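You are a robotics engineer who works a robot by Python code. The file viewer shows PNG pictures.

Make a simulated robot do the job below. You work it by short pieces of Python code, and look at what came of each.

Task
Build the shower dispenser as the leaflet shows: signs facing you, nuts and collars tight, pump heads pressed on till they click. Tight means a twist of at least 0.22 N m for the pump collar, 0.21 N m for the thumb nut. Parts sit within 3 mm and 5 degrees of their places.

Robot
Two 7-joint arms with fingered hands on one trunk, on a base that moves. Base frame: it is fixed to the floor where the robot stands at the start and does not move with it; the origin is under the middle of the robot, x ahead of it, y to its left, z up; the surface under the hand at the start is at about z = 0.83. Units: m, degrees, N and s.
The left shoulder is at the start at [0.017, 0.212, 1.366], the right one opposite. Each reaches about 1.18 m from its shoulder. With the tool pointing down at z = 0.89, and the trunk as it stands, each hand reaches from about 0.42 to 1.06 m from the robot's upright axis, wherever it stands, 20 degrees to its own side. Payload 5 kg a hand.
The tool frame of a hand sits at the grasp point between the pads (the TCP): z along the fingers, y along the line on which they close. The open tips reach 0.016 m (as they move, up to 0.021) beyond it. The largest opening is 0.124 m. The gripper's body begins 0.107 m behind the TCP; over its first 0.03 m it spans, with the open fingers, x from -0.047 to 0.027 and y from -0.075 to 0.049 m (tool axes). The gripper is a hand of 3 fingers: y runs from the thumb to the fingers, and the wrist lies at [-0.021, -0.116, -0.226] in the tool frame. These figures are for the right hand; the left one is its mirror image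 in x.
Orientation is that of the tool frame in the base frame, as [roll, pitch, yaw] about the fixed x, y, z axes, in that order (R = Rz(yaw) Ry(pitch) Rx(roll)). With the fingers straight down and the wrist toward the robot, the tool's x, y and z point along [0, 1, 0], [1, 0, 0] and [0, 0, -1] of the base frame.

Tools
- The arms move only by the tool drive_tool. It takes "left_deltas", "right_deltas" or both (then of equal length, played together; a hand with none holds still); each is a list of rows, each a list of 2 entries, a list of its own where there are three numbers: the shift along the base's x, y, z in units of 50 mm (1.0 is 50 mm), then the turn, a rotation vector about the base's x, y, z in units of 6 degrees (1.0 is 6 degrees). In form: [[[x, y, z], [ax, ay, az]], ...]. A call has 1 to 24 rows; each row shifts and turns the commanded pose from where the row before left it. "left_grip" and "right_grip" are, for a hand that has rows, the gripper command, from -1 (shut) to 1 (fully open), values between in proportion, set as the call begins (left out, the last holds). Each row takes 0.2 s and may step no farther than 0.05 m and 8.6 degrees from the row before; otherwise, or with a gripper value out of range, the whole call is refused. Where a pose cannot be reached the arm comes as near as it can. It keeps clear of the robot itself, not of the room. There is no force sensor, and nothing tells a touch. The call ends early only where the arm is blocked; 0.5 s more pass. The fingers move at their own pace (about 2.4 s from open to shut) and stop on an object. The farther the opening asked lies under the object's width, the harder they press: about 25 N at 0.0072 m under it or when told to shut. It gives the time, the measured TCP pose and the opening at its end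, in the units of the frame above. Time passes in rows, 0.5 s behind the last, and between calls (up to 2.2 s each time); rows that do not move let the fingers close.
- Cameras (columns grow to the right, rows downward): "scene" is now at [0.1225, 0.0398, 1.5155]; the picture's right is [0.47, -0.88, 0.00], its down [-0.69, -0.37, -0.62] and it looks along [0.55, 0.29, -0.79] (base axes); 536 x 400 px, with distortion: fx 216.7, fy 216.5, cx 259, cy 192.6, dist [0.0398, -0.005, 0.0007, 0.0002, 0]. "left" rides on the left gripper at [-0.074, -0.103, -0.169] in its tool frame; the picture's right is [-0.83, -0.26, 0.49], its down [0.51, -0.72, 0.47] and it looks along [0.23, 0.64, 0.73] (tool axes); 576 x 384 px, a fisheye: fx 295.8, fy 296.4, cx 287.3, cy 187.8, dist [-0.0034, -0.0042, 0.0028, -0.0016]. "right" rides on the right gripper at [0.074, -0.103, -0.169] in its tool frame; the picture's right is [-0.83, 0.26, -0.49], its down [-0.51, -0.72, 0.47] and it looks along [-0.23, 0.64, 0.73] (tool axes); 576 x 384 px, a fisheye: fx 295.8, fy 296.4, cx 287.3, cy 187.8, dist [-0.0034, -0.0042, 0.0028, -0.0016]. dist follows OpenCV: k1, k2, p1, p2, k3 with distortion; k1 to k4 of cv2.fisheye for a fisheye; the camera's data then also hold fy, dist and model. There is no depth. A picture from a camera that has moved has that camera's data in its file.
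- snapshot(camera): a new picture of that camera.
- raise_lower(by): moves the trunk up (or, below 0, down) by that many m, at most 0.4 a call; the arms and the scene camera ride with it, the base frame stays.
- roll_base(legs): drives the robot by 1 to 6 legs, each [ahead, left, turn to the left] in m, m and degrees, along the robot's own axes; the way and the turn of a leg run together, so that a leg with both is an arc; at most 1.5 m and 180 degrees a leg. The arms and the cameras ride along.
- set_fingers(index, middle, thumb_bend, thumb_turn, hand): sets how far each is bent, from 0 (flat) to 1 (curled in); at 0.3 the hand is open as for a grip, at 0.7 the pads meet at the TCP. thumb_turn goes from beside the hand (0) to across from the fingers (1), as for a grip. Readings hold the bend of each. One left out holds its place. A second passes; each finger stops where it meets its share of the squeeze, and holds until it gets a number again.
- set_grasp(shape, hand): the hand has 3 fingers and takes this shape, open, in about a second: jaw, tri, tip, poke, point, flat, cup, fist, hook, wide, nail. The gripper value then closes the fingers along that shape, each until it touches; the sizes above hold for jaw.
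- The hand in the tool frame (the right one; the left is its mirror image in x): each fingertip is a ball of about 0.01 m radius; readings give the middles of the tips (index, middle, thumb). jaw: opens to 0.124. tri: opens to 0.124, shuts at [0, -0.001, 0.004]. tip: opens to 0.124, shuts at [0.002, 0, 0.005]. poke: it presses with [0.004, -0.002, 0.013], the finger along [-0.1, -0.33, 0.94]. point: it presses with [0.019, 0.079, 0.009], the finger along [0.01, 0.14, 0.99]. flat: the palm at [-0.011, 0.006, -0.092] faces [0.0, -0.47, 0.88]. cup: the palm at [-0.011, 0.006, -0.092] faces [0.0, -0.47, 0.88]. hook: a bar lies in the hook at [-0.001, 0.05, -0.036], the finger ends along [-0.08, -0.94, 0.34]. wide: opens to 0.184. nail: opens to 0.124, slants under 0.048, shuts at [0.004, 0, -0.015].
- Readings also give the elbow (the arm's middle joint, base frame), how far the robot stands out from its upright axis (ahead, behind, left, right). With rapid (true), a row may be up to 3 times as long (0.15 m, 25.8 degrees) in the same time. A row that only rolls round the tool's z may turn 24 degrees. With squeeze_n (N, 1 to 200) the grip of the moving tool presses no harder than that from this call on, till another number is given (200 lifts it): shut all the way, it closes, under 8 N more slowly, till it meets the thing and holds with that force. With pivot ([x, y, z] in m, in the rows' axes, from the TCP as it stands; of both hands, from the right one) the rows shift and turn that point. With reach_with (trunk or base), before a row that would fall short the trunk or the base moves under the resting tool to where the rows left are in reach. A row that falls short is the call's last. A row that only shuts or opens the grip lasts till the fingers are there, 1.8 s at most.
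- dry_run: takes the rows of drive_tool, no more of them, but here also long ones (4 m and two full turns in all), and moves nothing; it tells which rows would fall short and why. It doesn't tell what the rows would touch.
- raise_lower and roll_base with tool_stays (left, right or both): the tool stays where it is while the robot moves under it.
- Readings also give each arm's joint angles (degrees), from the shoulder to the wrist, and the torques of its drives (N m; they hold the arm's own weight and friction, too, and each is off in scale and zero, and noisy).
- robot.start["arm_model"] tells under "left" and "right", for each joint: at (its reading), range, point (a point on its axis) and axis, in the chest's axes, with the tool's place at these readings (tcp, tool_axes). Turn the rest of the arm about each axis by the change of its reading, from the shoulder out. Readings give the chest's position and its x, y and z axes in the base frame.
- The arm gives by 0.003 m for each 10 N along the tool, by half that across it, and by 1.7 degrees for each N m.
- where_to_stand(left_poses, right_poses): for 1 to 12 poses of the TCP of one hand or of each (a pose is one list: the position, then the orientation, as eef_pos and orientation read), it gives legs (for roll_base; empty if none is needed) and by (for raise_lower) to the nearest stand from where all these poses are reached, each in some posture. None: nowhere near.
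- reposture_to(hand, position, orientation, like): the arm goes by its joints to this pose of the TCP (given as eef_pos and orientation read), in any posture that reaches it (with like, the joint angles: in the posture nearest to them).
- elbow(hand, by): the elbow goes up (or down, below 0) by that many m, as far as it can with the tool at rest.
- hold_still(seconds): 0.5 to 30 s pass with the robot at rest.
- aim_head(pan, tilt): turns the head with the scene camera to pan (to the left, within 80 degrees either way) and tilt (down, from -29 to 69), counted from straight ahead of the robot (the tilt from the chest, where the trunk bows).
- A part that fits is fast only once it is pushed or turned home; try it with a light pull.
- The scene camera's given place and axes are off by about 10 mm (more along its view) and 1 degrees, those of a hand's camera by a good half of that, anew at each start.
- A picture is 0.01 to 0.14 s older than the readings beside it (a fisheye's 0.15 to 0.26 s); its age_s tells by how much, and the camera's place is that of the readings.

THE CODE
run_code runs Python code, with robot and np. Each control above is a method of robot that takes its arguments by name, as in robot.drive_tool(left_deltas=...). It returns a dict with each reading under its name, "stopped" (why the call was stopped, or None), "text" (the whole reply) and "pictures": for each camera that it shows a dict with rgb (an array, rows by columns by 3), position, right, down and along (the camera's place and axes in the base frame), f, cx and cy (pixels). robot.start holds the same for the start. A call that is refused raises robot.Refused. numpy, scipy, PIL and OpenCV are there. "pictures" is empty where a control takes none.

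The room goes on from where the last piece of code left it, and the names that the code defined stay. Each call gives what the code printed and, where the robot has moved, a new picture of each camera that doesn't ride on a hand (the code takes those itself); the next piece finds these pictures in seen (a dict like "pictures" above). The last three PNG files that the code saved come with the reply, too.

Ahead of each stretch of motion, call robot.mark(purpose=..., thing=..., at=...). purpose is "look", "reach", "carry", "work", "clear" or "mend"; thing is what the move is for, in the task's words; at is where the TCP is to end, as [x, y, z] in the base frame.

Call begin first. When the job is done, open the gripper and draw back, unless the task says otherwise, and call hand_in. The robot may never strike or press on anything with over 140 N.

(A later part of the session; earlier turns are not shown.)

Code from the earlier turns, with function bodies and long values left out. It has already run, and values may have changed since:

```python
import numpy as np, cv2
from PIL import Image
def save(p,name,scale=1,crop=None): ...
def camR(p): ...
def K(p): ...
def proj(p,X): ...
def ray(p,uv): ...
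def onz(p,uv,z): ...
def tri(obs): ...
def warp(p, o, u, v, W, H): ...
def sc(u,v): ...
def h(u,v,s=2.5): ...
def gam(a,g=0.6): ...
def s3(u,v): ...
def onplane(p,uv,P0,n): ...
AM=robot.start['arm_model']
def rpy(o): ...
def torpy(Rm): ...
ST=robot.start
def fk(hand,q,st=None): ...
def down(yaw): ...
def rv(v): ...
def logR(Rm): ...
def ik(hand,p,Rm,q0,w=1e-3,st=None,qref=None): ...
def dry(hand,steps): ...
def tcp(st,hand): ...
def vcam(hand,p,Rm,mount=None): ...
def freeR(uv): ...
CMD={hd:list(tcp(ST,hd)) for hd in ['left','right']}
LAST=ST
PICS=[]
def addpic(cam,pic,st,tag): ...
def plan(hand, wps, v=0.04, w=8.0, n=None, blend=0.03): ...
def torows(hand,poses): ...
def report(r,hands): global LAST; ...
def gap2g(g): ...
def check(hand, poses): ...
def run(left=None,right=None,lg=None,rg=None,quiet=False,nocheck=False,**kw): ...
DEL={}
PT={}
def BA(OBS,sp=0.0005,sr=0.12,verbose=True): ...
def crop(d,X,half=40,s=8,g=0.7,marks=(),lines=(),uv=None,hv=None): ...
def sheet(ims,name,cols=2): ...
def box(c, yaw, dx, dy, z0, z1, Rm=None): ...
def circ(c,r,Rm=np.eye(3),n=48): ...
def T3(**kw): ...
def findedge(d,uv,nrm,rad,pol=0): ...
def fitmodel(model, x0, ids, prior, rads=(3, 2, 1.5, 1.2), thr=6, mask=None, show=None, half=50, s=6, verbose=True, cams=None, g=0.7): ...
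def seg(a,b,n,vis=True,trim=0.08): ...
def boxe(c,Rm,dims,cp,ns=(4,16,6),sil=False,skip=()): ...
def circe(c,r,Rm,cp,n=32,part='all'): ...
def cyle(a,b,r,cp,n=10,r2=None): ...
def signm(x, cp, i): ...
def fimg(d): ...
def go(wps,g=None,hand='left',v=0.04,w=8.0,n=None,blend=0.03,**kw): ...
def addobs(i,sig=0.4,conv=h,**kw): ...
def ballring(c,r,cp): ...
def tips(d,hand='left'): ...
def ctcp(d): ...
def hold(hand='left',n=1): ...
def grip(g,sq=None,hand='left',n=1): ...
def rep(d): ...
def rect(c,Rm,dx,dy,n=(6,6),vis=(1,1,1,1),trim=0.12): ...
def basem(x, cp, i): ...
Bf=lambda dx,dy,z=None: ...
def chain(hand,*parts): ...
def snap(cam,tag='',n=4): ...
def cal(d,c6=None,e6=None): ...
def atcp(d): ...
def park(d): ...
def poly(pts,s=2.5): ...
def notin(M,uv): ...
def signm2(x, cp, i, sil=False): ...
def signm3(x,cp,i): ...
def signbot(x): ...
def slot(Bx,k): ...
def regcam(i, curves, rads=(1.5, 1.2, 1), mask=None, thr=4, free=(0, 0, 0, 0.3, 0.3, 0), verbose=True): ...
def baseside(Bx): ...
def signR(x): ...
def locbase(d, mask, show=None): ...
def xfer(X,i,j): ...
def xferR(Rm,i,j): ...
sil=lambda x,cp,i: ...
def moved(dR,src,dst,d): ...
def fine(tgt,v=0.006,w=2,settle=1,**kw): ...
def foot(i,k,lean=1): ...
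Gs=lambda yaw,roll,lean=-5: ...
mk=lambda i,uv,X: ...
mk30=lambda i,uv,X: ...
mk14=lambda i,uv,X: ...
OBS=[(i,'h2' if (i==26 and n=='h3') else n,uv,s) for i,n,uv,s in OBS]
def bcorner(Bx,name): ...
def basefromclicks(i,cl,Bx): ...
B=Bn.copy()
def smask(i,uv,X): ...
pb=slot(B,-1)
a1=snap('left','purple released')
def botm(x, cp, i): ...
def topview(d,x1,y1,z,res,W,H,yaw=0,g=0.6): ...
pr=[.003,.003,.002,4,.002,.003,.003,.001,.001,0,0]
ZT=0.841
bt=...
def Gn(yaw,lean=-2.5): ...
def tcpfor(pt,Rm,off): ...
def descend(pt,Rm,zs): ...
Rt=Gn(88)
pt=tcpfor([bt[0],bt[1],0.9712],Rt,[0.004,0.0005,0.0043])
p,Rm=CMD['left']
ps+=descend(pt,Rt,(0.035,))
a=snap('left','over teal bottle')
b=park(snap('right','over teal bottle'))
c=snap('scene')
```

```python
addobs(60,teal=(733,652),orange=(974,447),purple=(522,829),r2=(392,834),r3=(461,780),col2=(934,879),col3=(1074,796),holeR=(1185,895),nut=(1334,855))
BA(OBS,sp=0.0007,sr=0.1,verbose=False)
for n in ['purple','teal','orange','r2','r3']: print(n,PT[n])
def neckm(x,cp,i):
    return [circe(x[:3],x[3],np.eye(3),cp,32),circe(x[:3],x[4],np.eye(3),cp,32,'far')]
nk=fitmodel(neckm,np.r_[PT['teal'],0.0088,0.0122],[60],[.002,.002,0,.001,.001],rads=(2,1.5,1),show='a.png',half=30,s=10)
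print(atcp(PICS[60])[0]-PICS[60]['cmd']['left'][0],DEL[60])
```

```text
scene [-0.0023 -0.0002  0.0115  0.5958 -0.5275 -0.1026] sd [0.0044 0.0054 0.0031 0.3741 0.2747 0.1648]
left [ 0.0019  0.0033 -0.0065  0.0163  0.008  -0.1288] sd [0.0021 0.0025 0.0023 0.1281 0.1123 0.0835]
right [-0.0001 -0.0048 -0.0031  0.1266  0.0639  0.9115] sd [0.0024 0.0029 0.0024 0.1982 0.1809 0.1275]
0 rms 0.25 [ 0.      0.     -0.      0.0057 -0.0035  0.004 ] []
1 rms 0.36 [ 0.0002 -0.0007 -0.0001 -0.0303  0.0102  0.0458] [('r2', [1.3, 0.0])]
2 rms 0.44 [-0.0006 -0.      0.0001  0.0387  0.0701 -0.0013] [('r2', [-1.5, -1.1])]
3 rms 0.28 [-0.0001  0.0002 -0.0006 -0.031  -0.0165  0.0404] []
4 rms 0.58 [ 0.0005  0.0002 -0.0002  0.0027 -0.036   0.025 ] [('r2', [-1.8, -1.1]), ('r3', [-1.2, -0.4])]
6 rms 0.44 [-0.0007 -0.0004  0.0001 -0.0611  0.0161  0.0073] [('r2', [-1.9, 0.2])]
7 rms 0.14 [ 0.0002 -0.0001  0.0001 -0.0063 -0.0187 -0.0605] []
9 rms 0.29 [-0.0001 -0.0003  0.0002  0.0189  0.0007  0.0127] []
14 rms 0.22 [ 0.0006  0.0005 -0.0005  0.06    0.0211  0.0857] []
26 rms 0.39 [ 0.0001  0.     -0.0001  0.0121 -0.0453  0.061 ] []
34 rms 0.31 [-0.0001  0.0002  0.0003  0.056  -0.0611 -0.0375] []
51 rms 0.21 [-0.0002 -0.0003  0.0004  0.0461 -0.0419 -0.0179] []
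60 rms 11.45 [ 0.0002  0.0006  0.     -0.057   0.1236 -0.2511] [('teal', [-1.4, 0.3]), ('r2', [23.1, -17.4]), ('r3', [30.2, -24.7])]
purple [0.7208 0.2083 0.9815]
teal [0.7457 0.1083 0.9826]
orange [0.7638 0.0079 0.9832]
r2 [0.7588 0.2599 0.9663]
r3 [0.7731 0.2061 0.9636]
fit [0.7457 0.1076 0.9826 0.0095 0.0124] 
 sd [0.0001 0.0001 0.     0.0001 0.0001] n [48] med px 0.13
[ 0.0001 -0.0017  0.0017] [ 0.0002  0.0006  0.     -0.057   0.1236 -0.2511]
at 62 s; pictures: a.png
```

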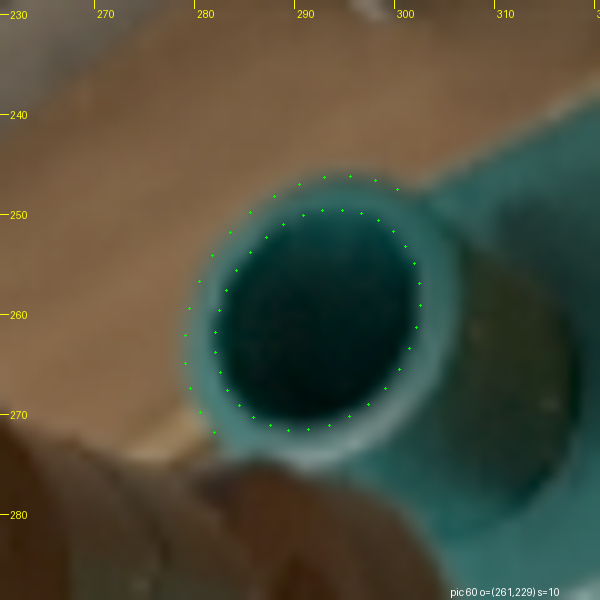

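```python
OBS=[(i,{'r2':'r1','r3':'r2'}.get(n,n) if i==60 else n,uv,s) for i,n,uv,s in OBS]
BA(OBS,sp=0.0007,sr=0.1,verbose=False)
nk=fitmodel(neckm,np.r_[PT['teal'],0.0095,0.0124],[60],[.002,.002,0,.001,.001],rads=(2,1.5,1))
pt=tcpfor([nk[0],nk[1],nk[2]-0.0113],Rt,[0.004,0.0005,0.0043]); print(pt)
run(descend(pt,Rt,(0.02,0.008,0,0)))
grip(0,25)
a=snap('left','teal bottle gripped'); b=park(snap('right','teal bottle gripped')); pg=a['id']
sheet([crop(a,pt+[0,0,-0.05],70,6),crop(b,pt+[0,0,-0.04],42,10)],'a.png')
```

```text
scene [-0.0009 -0.002   0.0114  0.4876 -0.6009 -0.0654] sd [0.0043 0.0054 0.0031 0.3724 0.2732 0.1638]
left [ 0.0017  0.0018 -0.0066 -0.1899  0.0177 -0.1036] sd [0.0021 0.0024 0.0023 0.125  0.1127 0.0824]
right [ 0.0004 -0.0069 -0.0029 -0.0874  0.0248  0.8703] sd [0.0024 0.0028 0.0024 0.1911 0.1793 0.1249]
0 rms 0.22 [ 0.      0.     -0.      0.0059 -0.0022  0.0041] []
1 rms 0.3 [ 0.0003 -0.0006 -0.0003 -0.042   0.0058  0.051 ] []
2 rms 0.24 [-0.0006 -0.      0.0001  0.0163  0.0898 -0.0007] []
3 rms 0.28 [ 0.0001  0.0003 -0.0007 -0.0384 -0.0238  0.0384] []
4 rms 0.39 [ 0.0005  0.0002 -0.0002 -0.0152 -0.0198  0.0311] []
6 rms 0.34 [-0.0005 -0.0004  0.0001 -0.0653  0.0282 -0.0279] []
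7 rms 0.14 [ 0.0001 -0.0002  0.0002  0.04   -0.0303 -0.0668] []
9 rms 0.26 [ 0.     -0.0002  0.     -0.0021  0.0328 -0.0443] []
14 rms 0.23 [ 0.0004  0.0005 -0.0003  0.0467  0.0244  0.0729] []
26 rms 0.36 [ 0.0003  0.     -0.0003 -0.0197 -0.0199  0.0164] []
34 rms 0.31 [-0.0002  0.0003  0.0004  0.0334 -0.0675 -0.0417] []
51 rms 0.21 [-0.0003 -0.0003  0.0004  0.0384 -0.0377 -0.0318] []
60 rms 0.18 [-0.0003  0.0004  0.0007  0.0449  0.0321 -0.0028] []
fit [0.7467 0.1088 0.9821 0.0096 0.0125] 
 sd [0.0001 0.0001 0.     0.0001 0.0002] n [47] med px 0.09
[0.7459 0.1048 0.975 ]
Traceback (most recent call last):
  File "code64", line 6, in <module>
    run(descend(pt,Rt,(0.02,0.008,0,0)))
    ~~~^^^^^^^^^^^^^^^^^^^^^^^^^^^^^^^^^
  File "code11", line 14, in run
    if not ok: raise RuntimeError(k+': '+t)
               ^^^^^^^^^^^^^^^^^^^^^^^^^^^^
RuntimeError: left: left hand would fall short: row 3 (row 3: joint 1, 2 at its end (1 is at the shoulder); short by 0.007 m and 0.0 degrees; another posture of the arm reaches the last pose; with reach_with the robot looks for a place from which the rows are in reach)
at 62 s; pictures: scene
```

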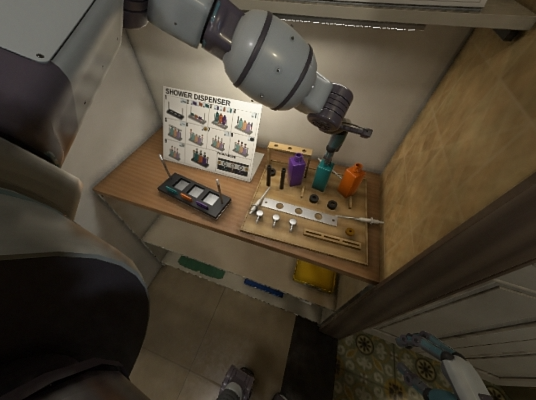

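```python
for d in PICS:
    if d['cam']=='left' and d['id'] in (1,6,9,14,26,34,48,51,58,60): print(d['id'],d['st']['left_joint angles'],d['st']['left_elbow'])
print(LAST['text'])
```

```text
1 [18.3, 45.2, 11.8, 119.2, 45.0, -89.8, 12.8] [0.1002, 0.5563, 1.0445]
6 [17.7, 30.1, -17.6, 139.7, 11.6, -103.8, 40.3] [0.1078, 0.4415, 0.9549]
9 [24.8, 12.2, -40.3, 121.8, -10.5, -101.6, 48.7] [0.1593, 0.2938, 0.9179]
14 [-35.2, 60.2, 32.1, 114.0, 60.7, -46.8, 6.1] [-0.1205, 0.6344, 1.1915]
26 [24.2, 12.0, -43.4, 120.1, -11.2, -89.7, 59.6] [0.1544, 0.2858, 0.9155]
34 [-45.3, 64.3, 32.8, 117.4, 68.3, -31.6, 12.7] [-0.1209, 0.6504, 1.234]
48 [18.8, 20.1, -39.3, 124.2, -12.7, -91.5, 51.8] [0.1117, 0.3584, 0.9152]
51 [-34.4, 61.6, 19.4, 129.0, 33.7, -44.1, 34.2] [-0.1132, 0.6371, 1.1861]
58 [-29.7, 58.2, 14.7, 128.1, 28.2, -46.1, 37.1] [-0.1143, 0.6227, 1.1537]
60 [-62.9, 146.8, 50.7, 103.8, 49.2, -48.2, 92.1] [0.4216, 0.4492, 1.462]
clock: 62.0
left_eef_pos: [0.7478, 0.1025, 1.0121]
left_orientation: [177.4, 0.0, 88.1]
left_finger_gap: 0.0478
left_shape: jaw
left_bend: [0.54, 0.53, 0.56, 1.0]
left_fingertips: [[-0.0083, 0.034, 0.0056], [0.014, 0.0357, 0.0041], [0.0001, -0.0357, 0.0043]]
left_joint angles: [-62.9, 146.8, 50.7, 103.8, 49.2, -48.2, 92.1]
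left_joint torques: [41.67, 0.27, 16.29, -4.44, -0.88, -0.03, 0.15]
left_elbow: [0.4216, 0.4492, 1.462]
right_eef_pos: [0.3181, -0.2384, 0.8495]
right_orientation: [158.1, -26.1, 109.9]
right_finger_gap: 0.0287
right_shape: jaw
right_bend: [0.61, 0.6, 0.61, 1.0]
right_fingertips: [[0.0082, 0.0245, 0.0053], [-0.0149, 0.0241, 0.0055], [0.0002, -0.026, 0.0035]]
right_joint angles: [-14.2, 82.9, -40.6, 131.8, -70.6, -26.4, 147.4]
right_joint torques: [4.74, 20.19, 6.4, 13.73, -0.88, -0.95, 0.12]
right_elbow: [0.0039, -0.6842, 1.2779]
left joints allow a turn about the tool's z of: [30.0, -10.0]
trunk travel left (down, up): [-0.549, 0.014]
robot x, y, heading: [0.0005, -0.0014, 0.0]
stands out: [0.826, 0.26, 0.544, 0.77]
chest position: [-0.0034, 0.0007, 1.3692]
chest axes: [[0.9834, 0.0, -0.1813], [0.0001, 1.0, 0.0003], [0.1813, -0.0004, 0.9834]]
head pan, tilt: [28.1, 51.7]
at 62 s; pictures: none, as the robot has not moved
```

```python
def simik(q,poses,wr=0.3,kn=0.0,qh=None,Wj=None,sub=4,lam=1e-4,st=None):
    lo,hi=np.array(AM['left']['range']).T; q=np.array(q,float); out=[]; st=st or LAST
    pp,RR,_,_=fk('left',q,st); Wj=np.ones(7) if Wj is None else np.array(Wj)
    for (p,Rm) in poses:
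        p0,R0=pp,RR; lg=logR(Rm@R0.T)
        for f in np.arange(1,sub+1)/sub:
            pt_,Rt_=p0+(p-p0)*f,rv(lg*f)@R0
            for it in range(3):
                pp,RR,pts,axs=fk('left',q,st)
                e=np.r_[pt_-pp,wr*np.radians(logR(Rt_@RR.T))]; J=np.vstack([np.cross(axs,pp-pts).T,wr*axs.T]); free=np.ones(7)
                for k in range(4):
                    Jf=J*free*Wj; Jp=(Jf.T@np.linalg.inv(Jf@Jf.T+lam*np.eye(6)))*Wj[:,None]
                    dq=np.degrees(Jp@e)
                    if it==0 and kn: dq+=free*((np.eye(7)-Jp@(J*free))@(free*kn*(qh-q)))
                    bad=((q+dq<lo)&(dq<0))|((q+dq>hi)&(dq>0))
                    if not bad.any(): break
                    free[bad]=0
                q=np.clip(q+dq,lo,hi)
        pp,RR,pts,axs=fk('left',q,st); out.append((q.copy(),pts[3],np.linalg.norm(pp-p)))
    return out
q58=PICS[58]['st']['left_joint angles']; qh=np.array(ST['left_joint angles']); qm=np.mean(AM['left']['range'],1)
for nm,kw in [('minnorm',{}),('home.01',dict(kn=0.01,qh=qh)),('mid.01',dict(kn=0.01,qh=qm)),('w',dict(Wj=[1,1,1,1,2,2,2])),('w2',dict(Wj=[2,2,2,2,1,1,1]))]:
    o=simik(q58,ps,**kw); print(nm,o[3][0].round(),o[7][0].round(),o[-1][0].round(),o[-1][1])
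```

```text
minnorm [-36.  63.  36. 138.  44. -58.  36.] [-36. 113.  22. 133.  35. -47.  87.] [-63. 147.  50. 103.  49. -48.  92.] [0.4218 0.4497 1.4625]
home.01 [-31.  60.  34. 138.  45. -61.  32.] [ 21.  61. -15. 133.  39. -78.  44.] [ 49.  23. -34. 103.  19. -88.  35.] [0.317  0.3822 1.0327]
mid.01 [-33.  61.  35. 138.  45. -60.  34.] [ 23.  65. -19. 133.  39. -75.  47.] [ 52.  27. -39. 103.  23. -86.  40.] [0.326  0.4092 1.0566]
w [-31.  60.  34. 138.  45. -61.  33.] [-34. 115.  19. 133.  33. -45.  91.] [-63. 147.  50. 103.  49. -48.  92.] [0.4217 0.4502 1.4617]
w2 [-43.  67.  40. 138.  43. -55.  40.] [ 28.  69. -26. 133.  40. -72.  51.] [ 60.  34. -53. 103.  30. -82.  49.] [0.3457 0.4565 1.1165]
at 62 s; pictures: none, as the robot has not moved
```

```python
def pocket(k,z=None,Bx=None):
    Bx=B if Bx is None else Bx
    return np.array([Bx[0],Bx[1],Bx[2] if z is None else z])+rv([0,0,Bx[3]])@np.array([0,k*Bx[8],0])
def show_sim(q,ps,every=2):
    o=simik(q,ps)
    for k,(qq,el,e) in enumerate(o):
        if k%every==0 or k==len(o)-1: print(k,np.round(ps[k][0],3),round(torpy(ps[k][1])[2]),qq.round().astype(int),el.round(2),round(e,4))
    return o
q60=LAST['left_joint angles']
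for yw in (58,50):
    Rt=Gn(yw); pt=tcpfor([nk[0],nk[1],nk[2]-0.0113],Rt,[0.004,0.0005,0.0043])
    Rb=Gn(yw+2); hv=tcpfor(pocket(1,0.998),Rb,[0.004,0.0005,0.0043])
    ps=chain('left',([(pt+[0,0,0.03],Rt),(pt,None)],dict(blend=0.005)),([(pt+[0,0,0.04],None),([0.60,0.14,1.03],Gn(75)),([0.56,0.30,1.03],Gn(85)),([0.555,0.50,1.03],Gn(75)),(hv+[0,0,0.028],Rb),(hv,None)],dict(v=0.045)))
    print('yaw',yw); o=show_sim(q60,ps)
```

```text
yaw 58
0 [0.747 0.105 1.009] 81 [-63 146  50 103  49 -43  86] [0.42 0.46 1.46] 0.0
2 [0.745 0.105 1.006] 66 [-60 145  45 101  54 -28  70] [0.41 0.46 1.48] 0.0
4 [0.744 0.106 0.975] 58 [-62 147  42  98  56 -20  62] [0.42 0.46 1.46] 0.0
6 [0.725 0.11  1.016] 60 [-58 144  43 104  57 -24  64] [0.4  0.47 1.49] 0.0
8 [0.64  0.13  1.026] 70 [-58 135  47 119  44 -41  80] [0.36 0.53 1.47] 0.0
10 [0.588 0.186 1.03 ] 78 [-57 126  46 128  39 -49  85] [0.3  0.59 1.46] 0.0
12 [0.567 0.273 1.03 ] 83 [-52 114  41 130  39 -49  79] [0.22 0.64 1.44] 0.0
14 [0.558 0.362 1.03 ] 82 [-45 102  35 127  47 -43  60] [0.13 0.68 1.41] 0.0
16 [0.556 0.452 1.03 ] 77 [-38  90  33 120  64 -40  29] [0.05 0.69 1.36] 0.0
18 [0.527 0.532 1.03 ] 70 [-37  79  38 113  83 -45  -6] [-0.01  0.69  1.3 ] 0.0
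20 [0.48  0.587 1.016] 60 [-37  71  43 108  95 -53 -31] [-0.06  0.67  1.26] 0.0
21 [0.479 0.588 1.002] 60 [-37  71  41 108  96 -52 -33] [-0.06  0.67  1.26] 0.0
yaw 50
0 [0.747 0.105 1.01 ] 81 [-63 146  50 103  49 -42  86] [0.42 0.46 1.46] 0.0
2 [0.745 0.105 1.007] 66 [-60 145  45 101  55 -28  70] [0.41 0.46 1.48] 0.0
4 [0.744 0.106 1.004] 50 [-58 147  40  98  77 -15  38] [0.41 0.45 1.49] 0.0
6 [0.744 0.106 0.989] 50 [-60 147  40  97  75 -14  39] [0.42 0.45 1.48] 0.0
8 [0.688 0.119 1.021] 60 [-60 137  49 110  54 -30  61] [0.37 0.52 1.47] 0.0
10 [0.608 0.143 1.029] 74 [-62 129  53 125  42 -49  81] [0.33 0.56 1.44] 0.0
12 [0.58  0.219 1.03 ] 80 [-60 119  50 129  40 -51  80] [0.27 0.62 1.43] 0.0
14 [0.561 0.302 1.03 ] 84 [-56 108  46 130  41 -49  72] [0.18 0.66 1.41] 0.0
16 [0.558 0.389 1.03 ] 81 [-50  97  43 125  52 -43  49] [0.1  0.68 1.38] 0.0
18 [0.555 0.475 1.03 ] 76 [-48  88  43 118  69 -40  21] [0.04 0.69 1.35] 0.0
20 [0.519 0.542 1.03 ] 64 [-46  80  47 111  92 -44 -17] [-0.02  0.69  1.31] 0.0
22 [0.479 0.588 1.015] 52 [-44  76  47 105 106 -52 -44] [-0.05  0.68  1.29] 0.0
23 [0.479 0.589 1.002] 52 [-44  76  45 105 106 -51 -45] [-0.04  0.68  1.29] 0.0
at 62 s; pictures: none, as the robot has not moved
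```

```python
Rt=Gn(55); pt=tcpfor([nk[0],nk[1],nk[2]-0.0113],Rt,[0.004,0.0005,0.0043])
robot.mark(purpose='reach',thing='teal bottle',at=pt.tolist())
ps=plan('left',[(pt+[0,0,0.028],Rt)],blend=0.002)+descend(pt,Rt,(0.015,0.004,0,0))
run(ps)
a0=snap('left','teal bottle pre')
grip(0,25)
a=snap('left','teal bottle gripped'); b=park(snap('right','teal bottle gripped')); pg=a['id']
save(a0,'l.png',2.5); sheet([crop(a,pt+[0,0,-0.05],70,6),crop(b,pt+[0,0,-0.04],42,10)],'a.png')
```

```text
left t 64.1 pos [0.7447 0.1055 0.9761] err mm [ 0.9 -0.4  1.1] ori [177.7, 0.0, 55.0] err [0.11 0.16 0.  ] gap 0.0478 elbow [0.4201, 0.4544, 1.4666]
pic 63 left teal bottle pre
left t 65.8 pos [0.7445 0.1055 0.9759] err mm [ 0.7 -0.4  0.9] ori [177.7, 0.0, 55.1] err [0.11 0.16 0.1 ] gap 0.0162 elbow [0.4173, 0.4546, 1.4649]
tips [[-0.0077, 0.0158, 0.0046], [0.0162, 0.0133, 0.005], [-0.0003, -0.0202, 0.003]] bend [0.66, 0.67, 0.63, 1.0]
pic 64 left teal bottle gripped
pic 65 right teal bottle gripped
at 66 s; pictures: scene, l.png, a.png
```

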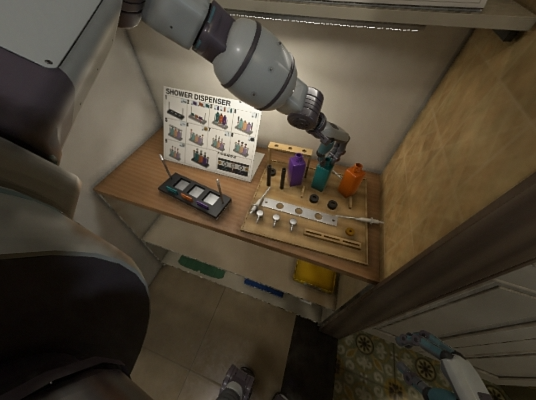

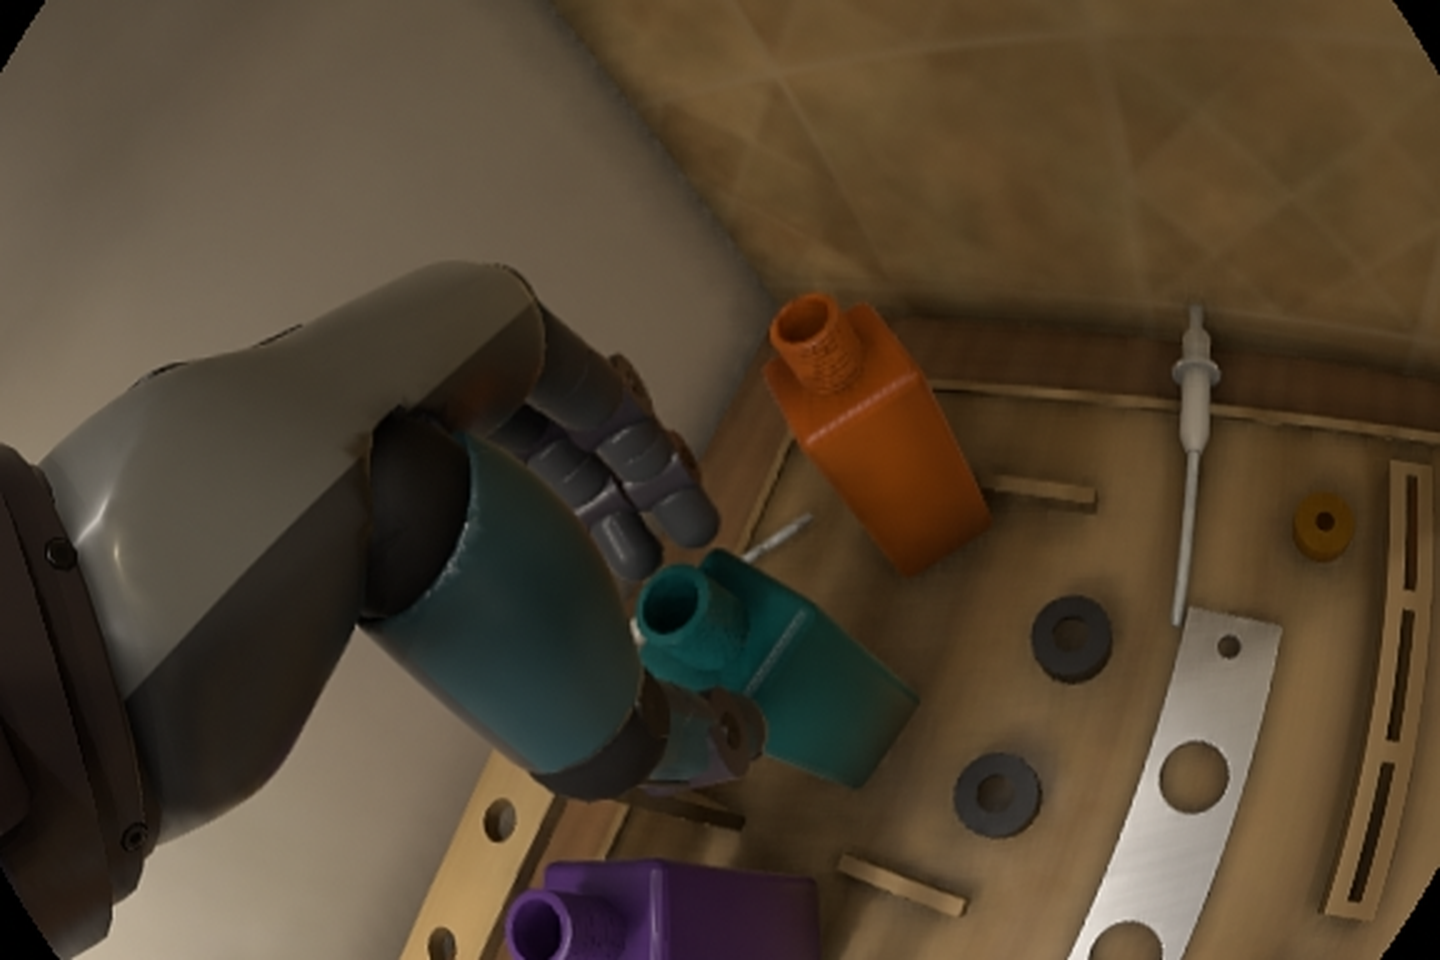

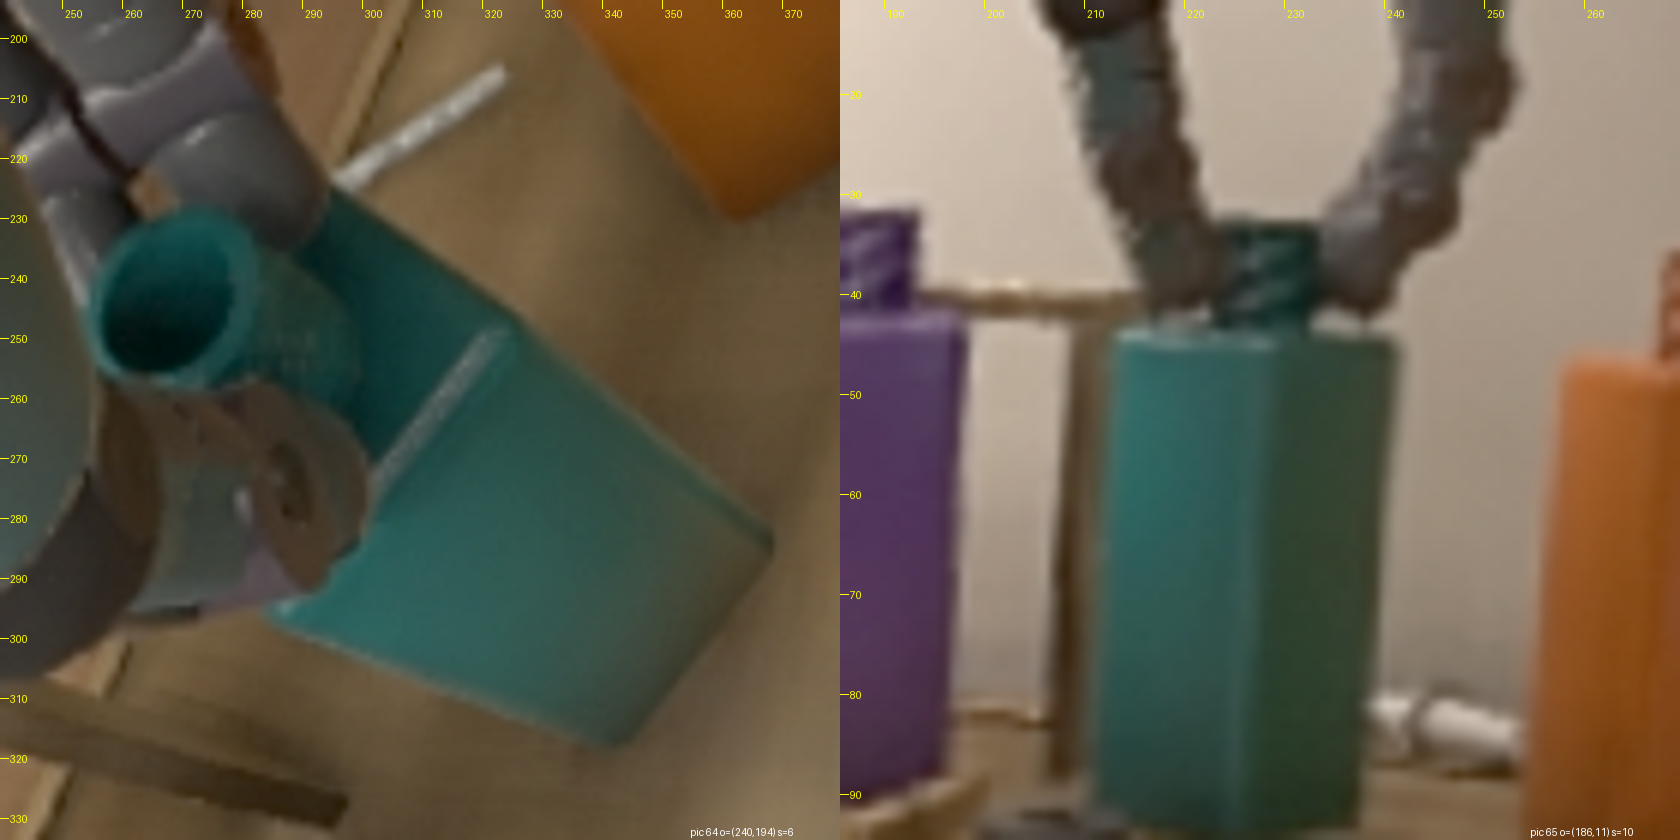

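```python
addobs(63,teal=(671,601),orange=(803,320),purple=(534,927),r3=(500,820),r2=(442,945),col2=(996,792),col3=(1072,633),holeR=(1229,646),h3=(1194,776),nut=(1325,521))
BA(OBS,sp=0.0007,sr=0.1,verbose=False)
B=fitmodel(basem,B,[51],[.003,.003,.002,1]+[0]*8,rads=(2,1.5,1.2,1),thr=4,mask=mk)
Rb=Gn(55+B[3]-bt[3]); hv=tcpfor(pocket(1,0.9712+0.017+0.010),Rb,[0.004,-0.001,0.0043])
p=CMD['left'][0]
ps=chain('left',([(p+[0,0,0.012],None)],dict(v=0.012,blend=0.0005)),([(p+[-0.005,0,0.045],None),([0.61,0.14,1.03],Gn(72)),([0.565,0.30,1.03],Gn(80)),([0.56,0.50,1.03],Gn(70)),(hv+[0.005,-0.003,0.028],Rb),(hv+[0,0,0.015],None)],dict(v=0.04)))+descend(hv,Rb,(0.006,0,0))
o=show_sim(LAST['left_joint angles'],ps,4)
robot.mark(purpose='carry',thing='teal bottle',at=(hv-[0,0,0.024]).tolist())
run(ps)
a=snap('left','teal bottle hover'); b=park(snap('right','teal bottle hover'))
save(a,'l.png',2.5); crop(b,pocket(1)+[0,0,0.06],50,10).save('a.png')
```

```text
scene [ 0.0011 -0.0015  0.0111  0.5129 -0.6023 -0.0883] sd [0.004  0.0052 0.0027 0.3692 0.2725 0.1602]
left [ 0.0036  0.0005 -0.0068 -0.1829 -0.0512 -0.127 ] sd [0.0015 0.0016 0.0018 0.1088 0.1052 0.075 ]
right [ 0.0024 -0.0064 -0.0021 -0.053   0.006   0.8603] sd [0.0019 0.0021 0.002  0.1799 0.1757 0.1225]
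0 rms 0.23 [ 0.      0.     -0.      0.0059 -0.0025  0.0043] []
1 rms 0.3 [ 0.0003 -0.0005 -0.0001 -0.0516  0.0105  0.0386] []
2 rms 0.26 [-0.0006 -0.0001  0.      0.0134  0.1007 -0.0028] []
3 rms 0.29 [ 0.0001  0.0003 -0.0006 -0.0458 -0.0205  0.0284] []
4 rms 0.4 [ 0.0005  0.0002 -0.0002 -0.0198 -0.0111  0.0264] []
6 rms 0.36 [-0.0005 -0.0004  0.0001 -0.07    0.0317 -0.0329] [('teal', [-0.2, -1.0])]
7 rms 0.15 [ 0.0001 -0.0003  0.0003  0.0518 -0.0482 -0.0653] []
9 rms 0.28 [ 0.     -0.0002  0.     -0.0076  0.0336 -0.0428] []
14 rms 0.23 [ 0.0004  0.0005 -0.0001  0.0435  0.0114  0.0646] []
26 rms 0.34 [ 0.0002 -0.0001 -0.0005 -0.0396 -0.0012  0.0107] []
34 rms 0.31 [-0.0001  0.0002  0.0003  0.0416 -0.0586 -0.0565] []
51 rms 0.21 [-0.0001 -0.0003  0.0005  0.0422 -0.0467 -0.0328] []
60 rms 0.24 [ 0.      0.0006  0.0009  0.0605  0.0421 -0.0227] []
63 rms 0.34 [-0.0004  0.     -0.0003 -0.0072 -0.0414  0.0713] []
fit [ 0.4795  0.518   0.8579 -0.6751  0.2776  0.0981 -0.0118  0.0517  0.0719 -0.0479  0.0516  0.0055] 
 sd [0.0002 0.0001 0.0002 0.0621 0.     0.     0.     0.     0.     0.     0.     0.    ] n [82] med px 0.11
0 [0.744 0.106 0.981] 55 [-62 147  42  98  62 -18  54] [0.42 0.46 1.47] 0.0
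4 [0.691 0.119 1.024] 61 [-59 139  46 110  53 -30  65] [0.38 0.51 1.48] 0.0
8 [0.591 0.207 1.03 ] 75 [-57 122  46 127  41 -45  78] [0.28 0.6  1.45] 0.0
12 [0.564 0.355 1.03 ] 77 [-46 102  37 126  50 -40  53] [0.13 0.67 1.41] 0.0
16 [0.552 0.504 1.03 ] 69 [-38  86  36 113  83 -40   0] [0.03 0.69 1.34] 0.0
20 [0.479 0.586 1.018] 57 [-37  72  43 107  99 -54 -36] [-0.06  0.67  1.26] 0.0
23 [0.479 0.586 1.003] 57 [-37  72  41 107  99 -52 -37] [-0.06  0.68  1.26] 0.0
left t 70.8 pos [0.4795 0.5863 1.0039] err mm [0.7 0.2 1.4] ori [177.6, 0.2, 57.0] err [-0.11  0.19  0.03] gap 0.0148 elbow [-0.0537, 0.6578, 1.2045]
pic 66 left teal bottle hover
pic 67 right teal bottle hover
at 71 s; pictures: scene, l.png, a.png
```

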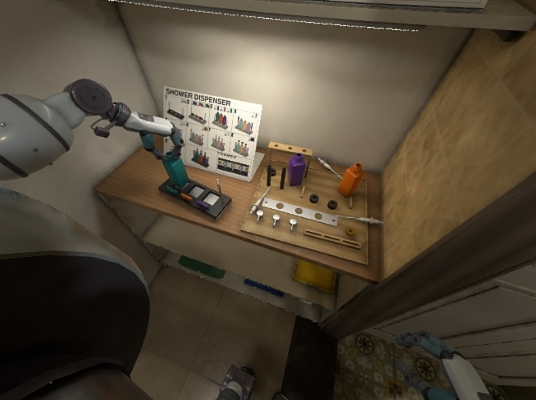

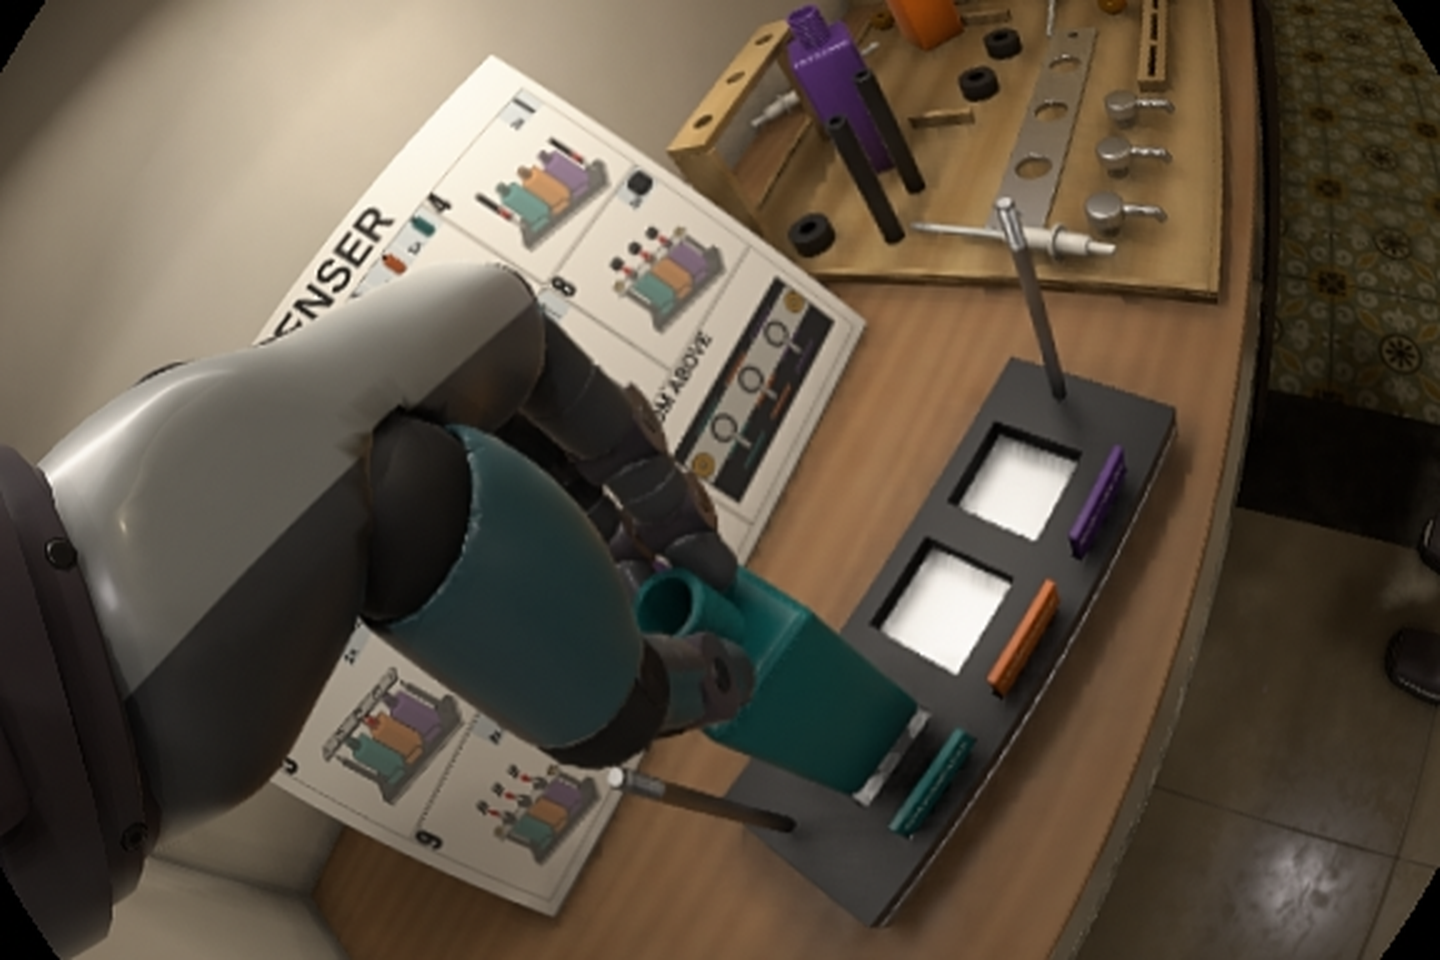

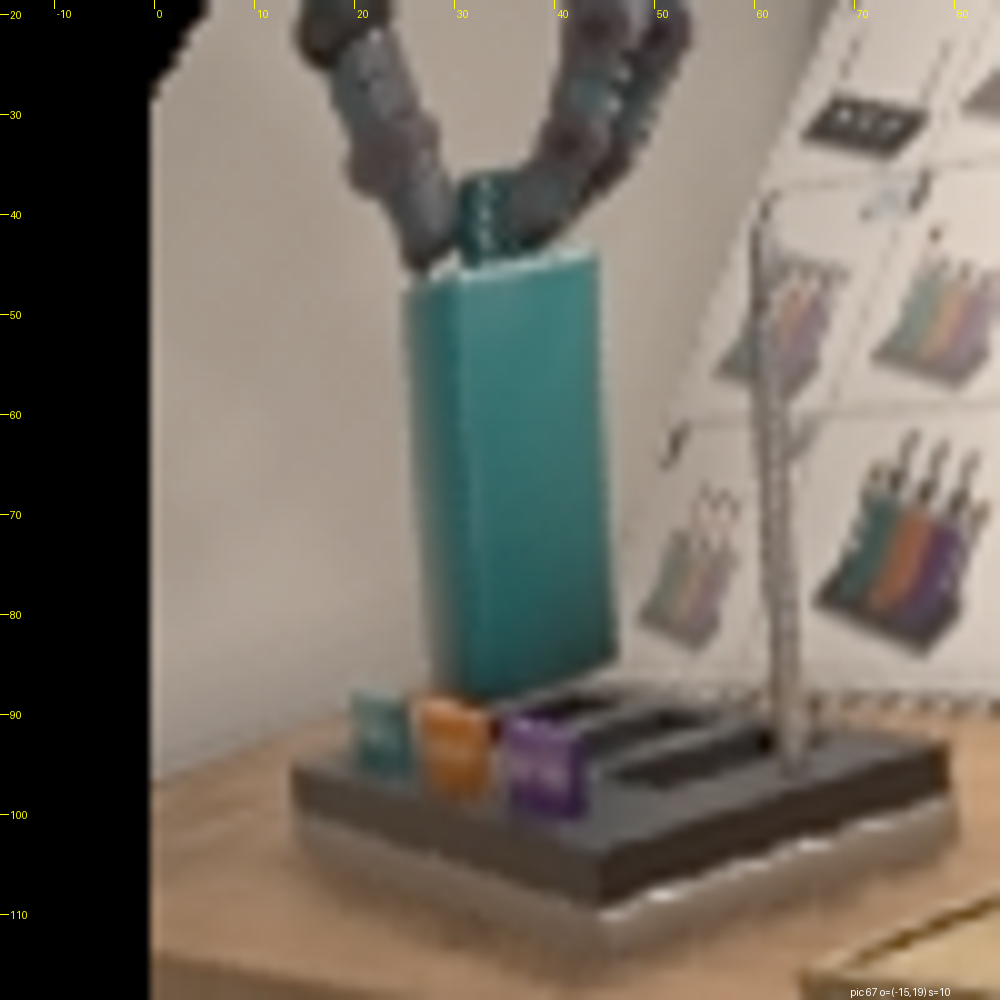

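```python
addobs(66,lTR=(492,55),lBR=(867,323),lBL=(555,915),r1=(704,121),r2=(735,76),r3=(764,40),sl1=(837,121),sl2=(863,76),col1=(810,226),col2=(977,76),col3=(1002,37),h1=(1032,167),h2=(1051,110),h3=(1065,61),holeR=(1073,34),head1=(1103,206),head2=(1112,149),head3=(1120,101),nBR=(1012,357),nFR=(1175,407),nFL=(876,927),nrodR=(1005,204))
addobs(51,nBR=(333.5*2.5+.75,153*2.5+.75),nFR=(378*2.5+.75,228*2.5+.75),nFL=(145*2.5+.75,344*2.5+.75),nrodR=(626,184))
BA(OBS,sp=0.0007,sr=0.1,verbose=False)
def inhull(c,X,P3,pad=1.5):
    hull=cv2.convexHull(proj(c,np.array(P3)).astype(np.float32)); uv=proj(c,X)
    return np.array([cv2.pointPolygonTest(hull,(float(u),float(v)),True)>-pad for u,v in uv])
def boxpts(c,Rm,dx,dy,z0,z1): return [np.array(c)+Rm@[a*dx/2,b*dy/2,z] for a in(-1,1) for b in(-1,1) for z in(z0,z1)]
HM2=poly([(0,440),(130,365),(270,335),(430,250),(510,255),(560,310),(640,380),(720,500),(745,560),(765,680),(750,730),(640,780),(560,790),(370,640),(300,770),(150,860),(110,960),(0,960)])
def basemask(extra=()):
    def f(i,uv,X):
        c=cal(PICS[i]); Rm=rv([0,0,B[3]]); ok=notin(HM2,uv) if PICS[i]['cam']=='left' else np.ones(len(uv),bool)
        occ=[boxpts(slot(B,k),Rm,0.006,0.052,0,0.022) for k in(-1,0,1)]+[boxpts(np.array(B[:3])+Rm@[0,s*0.126,0],Rm,0.008,0.008,0,0.13) for s in(-1,1)]+list(extra)
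        for o in occ: ok&=~inhull(c,X,o)
        return ok
    return f
bx=boxpts(pocket(1),rv([0,0,B[3]]),0.052,0.052,0.008,0.13)
B=fitmodel(basem,B,[66],[.003,.003,.002,1]+[0]*8,rads=(2,1.5,1.2,1),thr=4,mask=basemask([bx]),show='a.png',half=(100,125),s=4)
print(fitmodel(basem,B,[51],[.003,.003,.002,1]+[0]*8,rads=(2,1.5,1.2,1),thr=4,mask=mk,verbose=False)[:4])
park(PICS[67])
def baseside(Bx):
    def f(cp,i):
        Rm=rv([0,0,Bx[3]]); c=np.array(Bx[:3])+Rm@[Bx[6],0,0]
        L=rect(c,Rm,Bx[5],Bx[4],(16,16),vis=(1,0,1,0),trim=0.08)
        for sx,sy in ((-1,1),(-1,-1),(1,-1)):
            L.append(seg(c+Rm@[sx*Bx[5]/2,sy*Bx[4]/2,0],c+Rm@[sx*Bx[5]/2,sy*Bx[4]/2,-0.012],10,trim=0.2))
        return L
    return f
regcam(67,baseside(B))
bmask=lambda i,uv,X:notin(HM2,uv) if PICS[i]['cam']=='left' else (X[:,2]>B[2]+0.03)&(X[:,2]<0.985)|((X[:,0]>B[0]-0.005)&(X[:,2]<0.9))
x0=np.r_[pocket(1,B[2]+0.010),B[3],0.0485,0.1155,0.142,0.0124,0.0036,0,0]
xb=fitmodel(botm,x0,[66,67],[.003,.003,.002,3,0,0,0,0,0,2,2],rads=(3,2,1.2,1),mask=bmask,show='b.png',half=65,s=6)
print(xb[:3]-pocket(1))
```

```text
scene [-0.0013 -0.0001  0.0115  0.6095 -0.4264 -0.1204] sd [0.004  0.0052 0.0026 0.3719 0.2697 0.1602]
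left [ 0.0036  0.0006 -0.0071 -0.1436 -0.0199 -0.174 ] sd [0.0014 0.0014 0.0017 0.0968 0.0956 0.0715]
right [ 0.0024 -0.0062 -0.0023 -0.0056  0.0402  0.831 ] sd [0.0018 0.002  0.002  0.1772 0.1729 0.1203]
0 rms 0.27 [ 0.      0.     -0.      0.005  -0.004   0.0035] []
1 rms 0.32 [ 0.0004 -0.0005 -0.0004 -0.0492  0.0219  0.033 ] []
2 rms 0.27 [-0.0006 -0.0001  0.      0.016   0.0997 -0.006 ] []
3 rms 0.31 [ 0.0001  0.0002 -0.0008 -0.0245 -0.0153  0.0248] []
4 rms 0.4 [ 0.0005  0.0002 -0.0002 -0.0198 -0.0135  0.0227] []
6 rms 0.36 [-0.0005 -0.0004  0.     -0.0645  0.031  -0.03  ] []
7 rms 0.15 [ 0.0001 -0.0002  0.0003  0.0463 -0.0514 -0.0587] []
9 rms 0.29 [ 0.0001 -0.0001  0.0001  0.0019  0.0156 -0.0336] []
14 rms 0.22 [ 0.0005  0.0004 -0.0005  0.0543  0.0179  0.0689] []
26 rms 0.35 [ 0.0003 -0.     -0.0004 -0.0271 -0.017   0.0174] []
34 rms 0.3 [-0.      0.0002  0.      0.0458 -0.055  -0.0607] []
51 rms 0.28 [-0.0004 -0.0004  0.0002  0.0214 -0.0635  0.0147] [('nFL', [-0.1, 1.0])]
60 rms 0.24 [-0.      0.0006  0.0011  0.0729  0.0437 -0.0056] []
63 rms 0.36 [-0.0004 -0.     -0.0001 -0.003  -0.0537  0.0751] []
66 rms 0.36 [ 0.      0.0002  0.001  -0.0333  0.063  -0.0817] []
fit [ 0.4797  0.5181  0.8575 -0.5461  0.2776  0.0981 -0.0118  0.0517  0.0719 -0.0479  0.0516  0.0055] 
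 sd [0.0001 0.0001 0.0003 0.054  0.     0.     0.     0.     0.     0.     0.     0.    ] n [129] med px 0.08
[ 0.479   0.5178  0.8576 -0.5665]
reg 67 [ 0.      0.      0.      0.031  -0.0087  0.    ] n 60 med 0.15762924038578752
fit [ 0.4806  0.5888  0.8698 -1.8885  0.0485  0.1155  0.142   0.0124  0.0036  0.2208  0.034 ] 
 sd [0.0003 0.0004 0.0005 0.5705 0.     0.     0.     0.     0.     0.2241 0.3418] n [56, 45] med px 0.19
[ 0.0002 -0.0012  0.0123]
at 71 s; pictures: a.png, b.png
```

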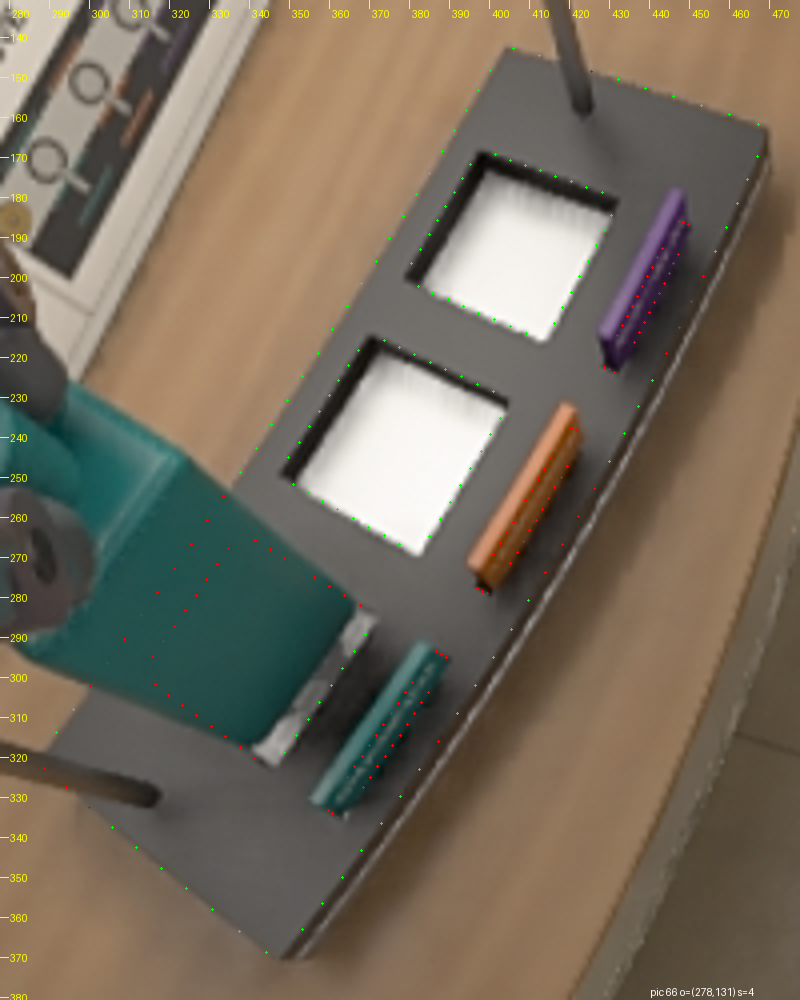

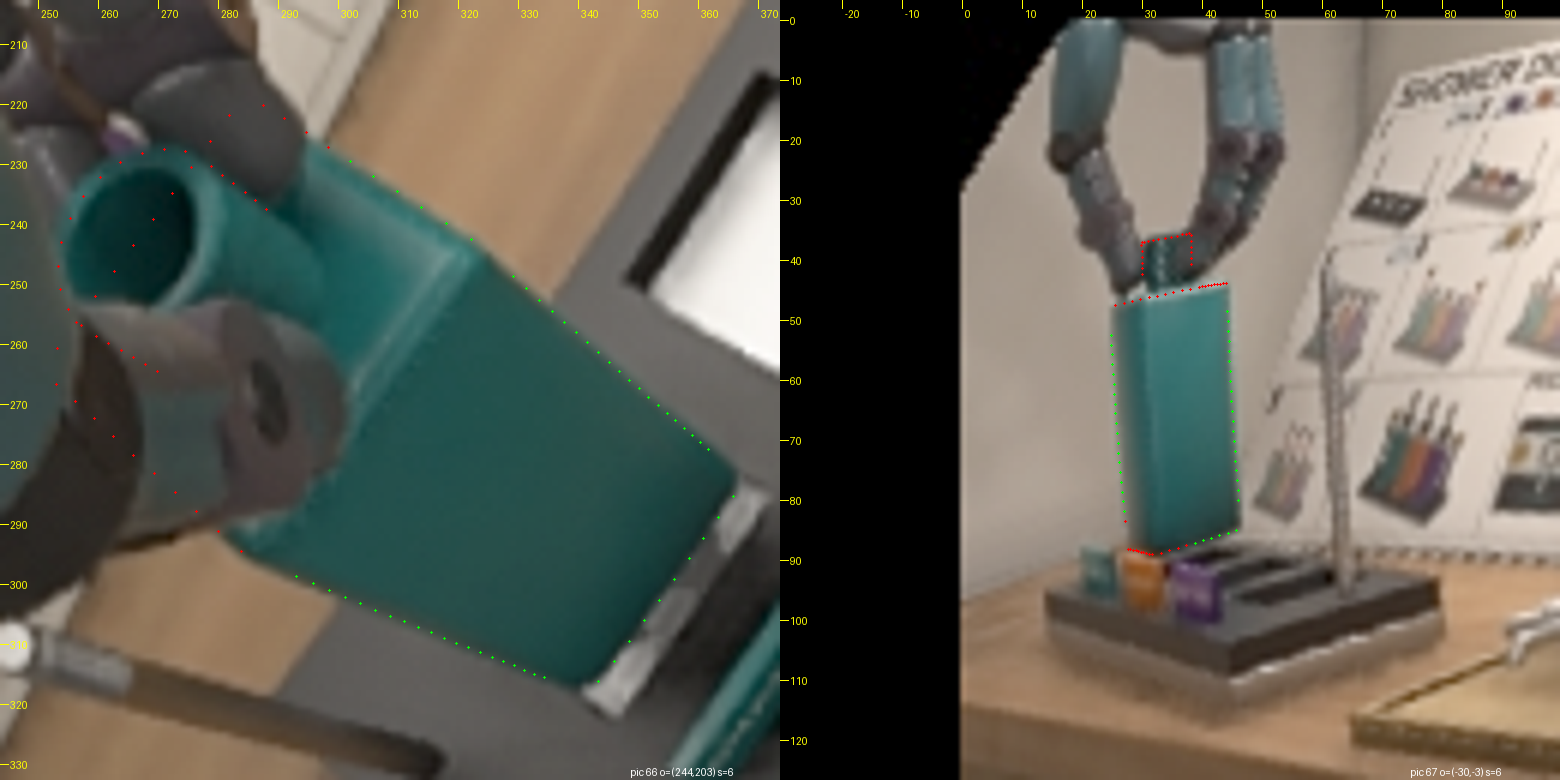

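```python
def botR(x): return rv([x[9],x[10],0])@rv([0,0,x[3]])
dR=rv([0,0,B[3]])@botR(xb).T
tp,tR=moved(dR,xb[:3],pocket(1,xb[2]),PICS[66])
run(descend(tp,tR,(-0.002,-0.006,-0.010,-0.013,-0.016,-0.016)))
a=snap('left','teal bottle in'); b=park(snap('right','teal bottle in'))
sheet([crop(a,pocket(1)+[-0.02,0,0.01],45,8,g=0.5),crop(b,pocket(1)+[0,0,0.02],36,10)],'a.png')
```

```text
left t 72.1 pos [0.4792 0.5865 0.9877] err mm [ 0.6 -1.2  1.2] ori [177.3, 0.5, 58.3] err [-0.31  0.13 -0.01] gap 0.0137 elbow [-0.0604, 0.6541, 1.198]
pic 68 left teal bottle in
pic 69 right teal bottle in
at 72 s; pictures: scene, a.png
```

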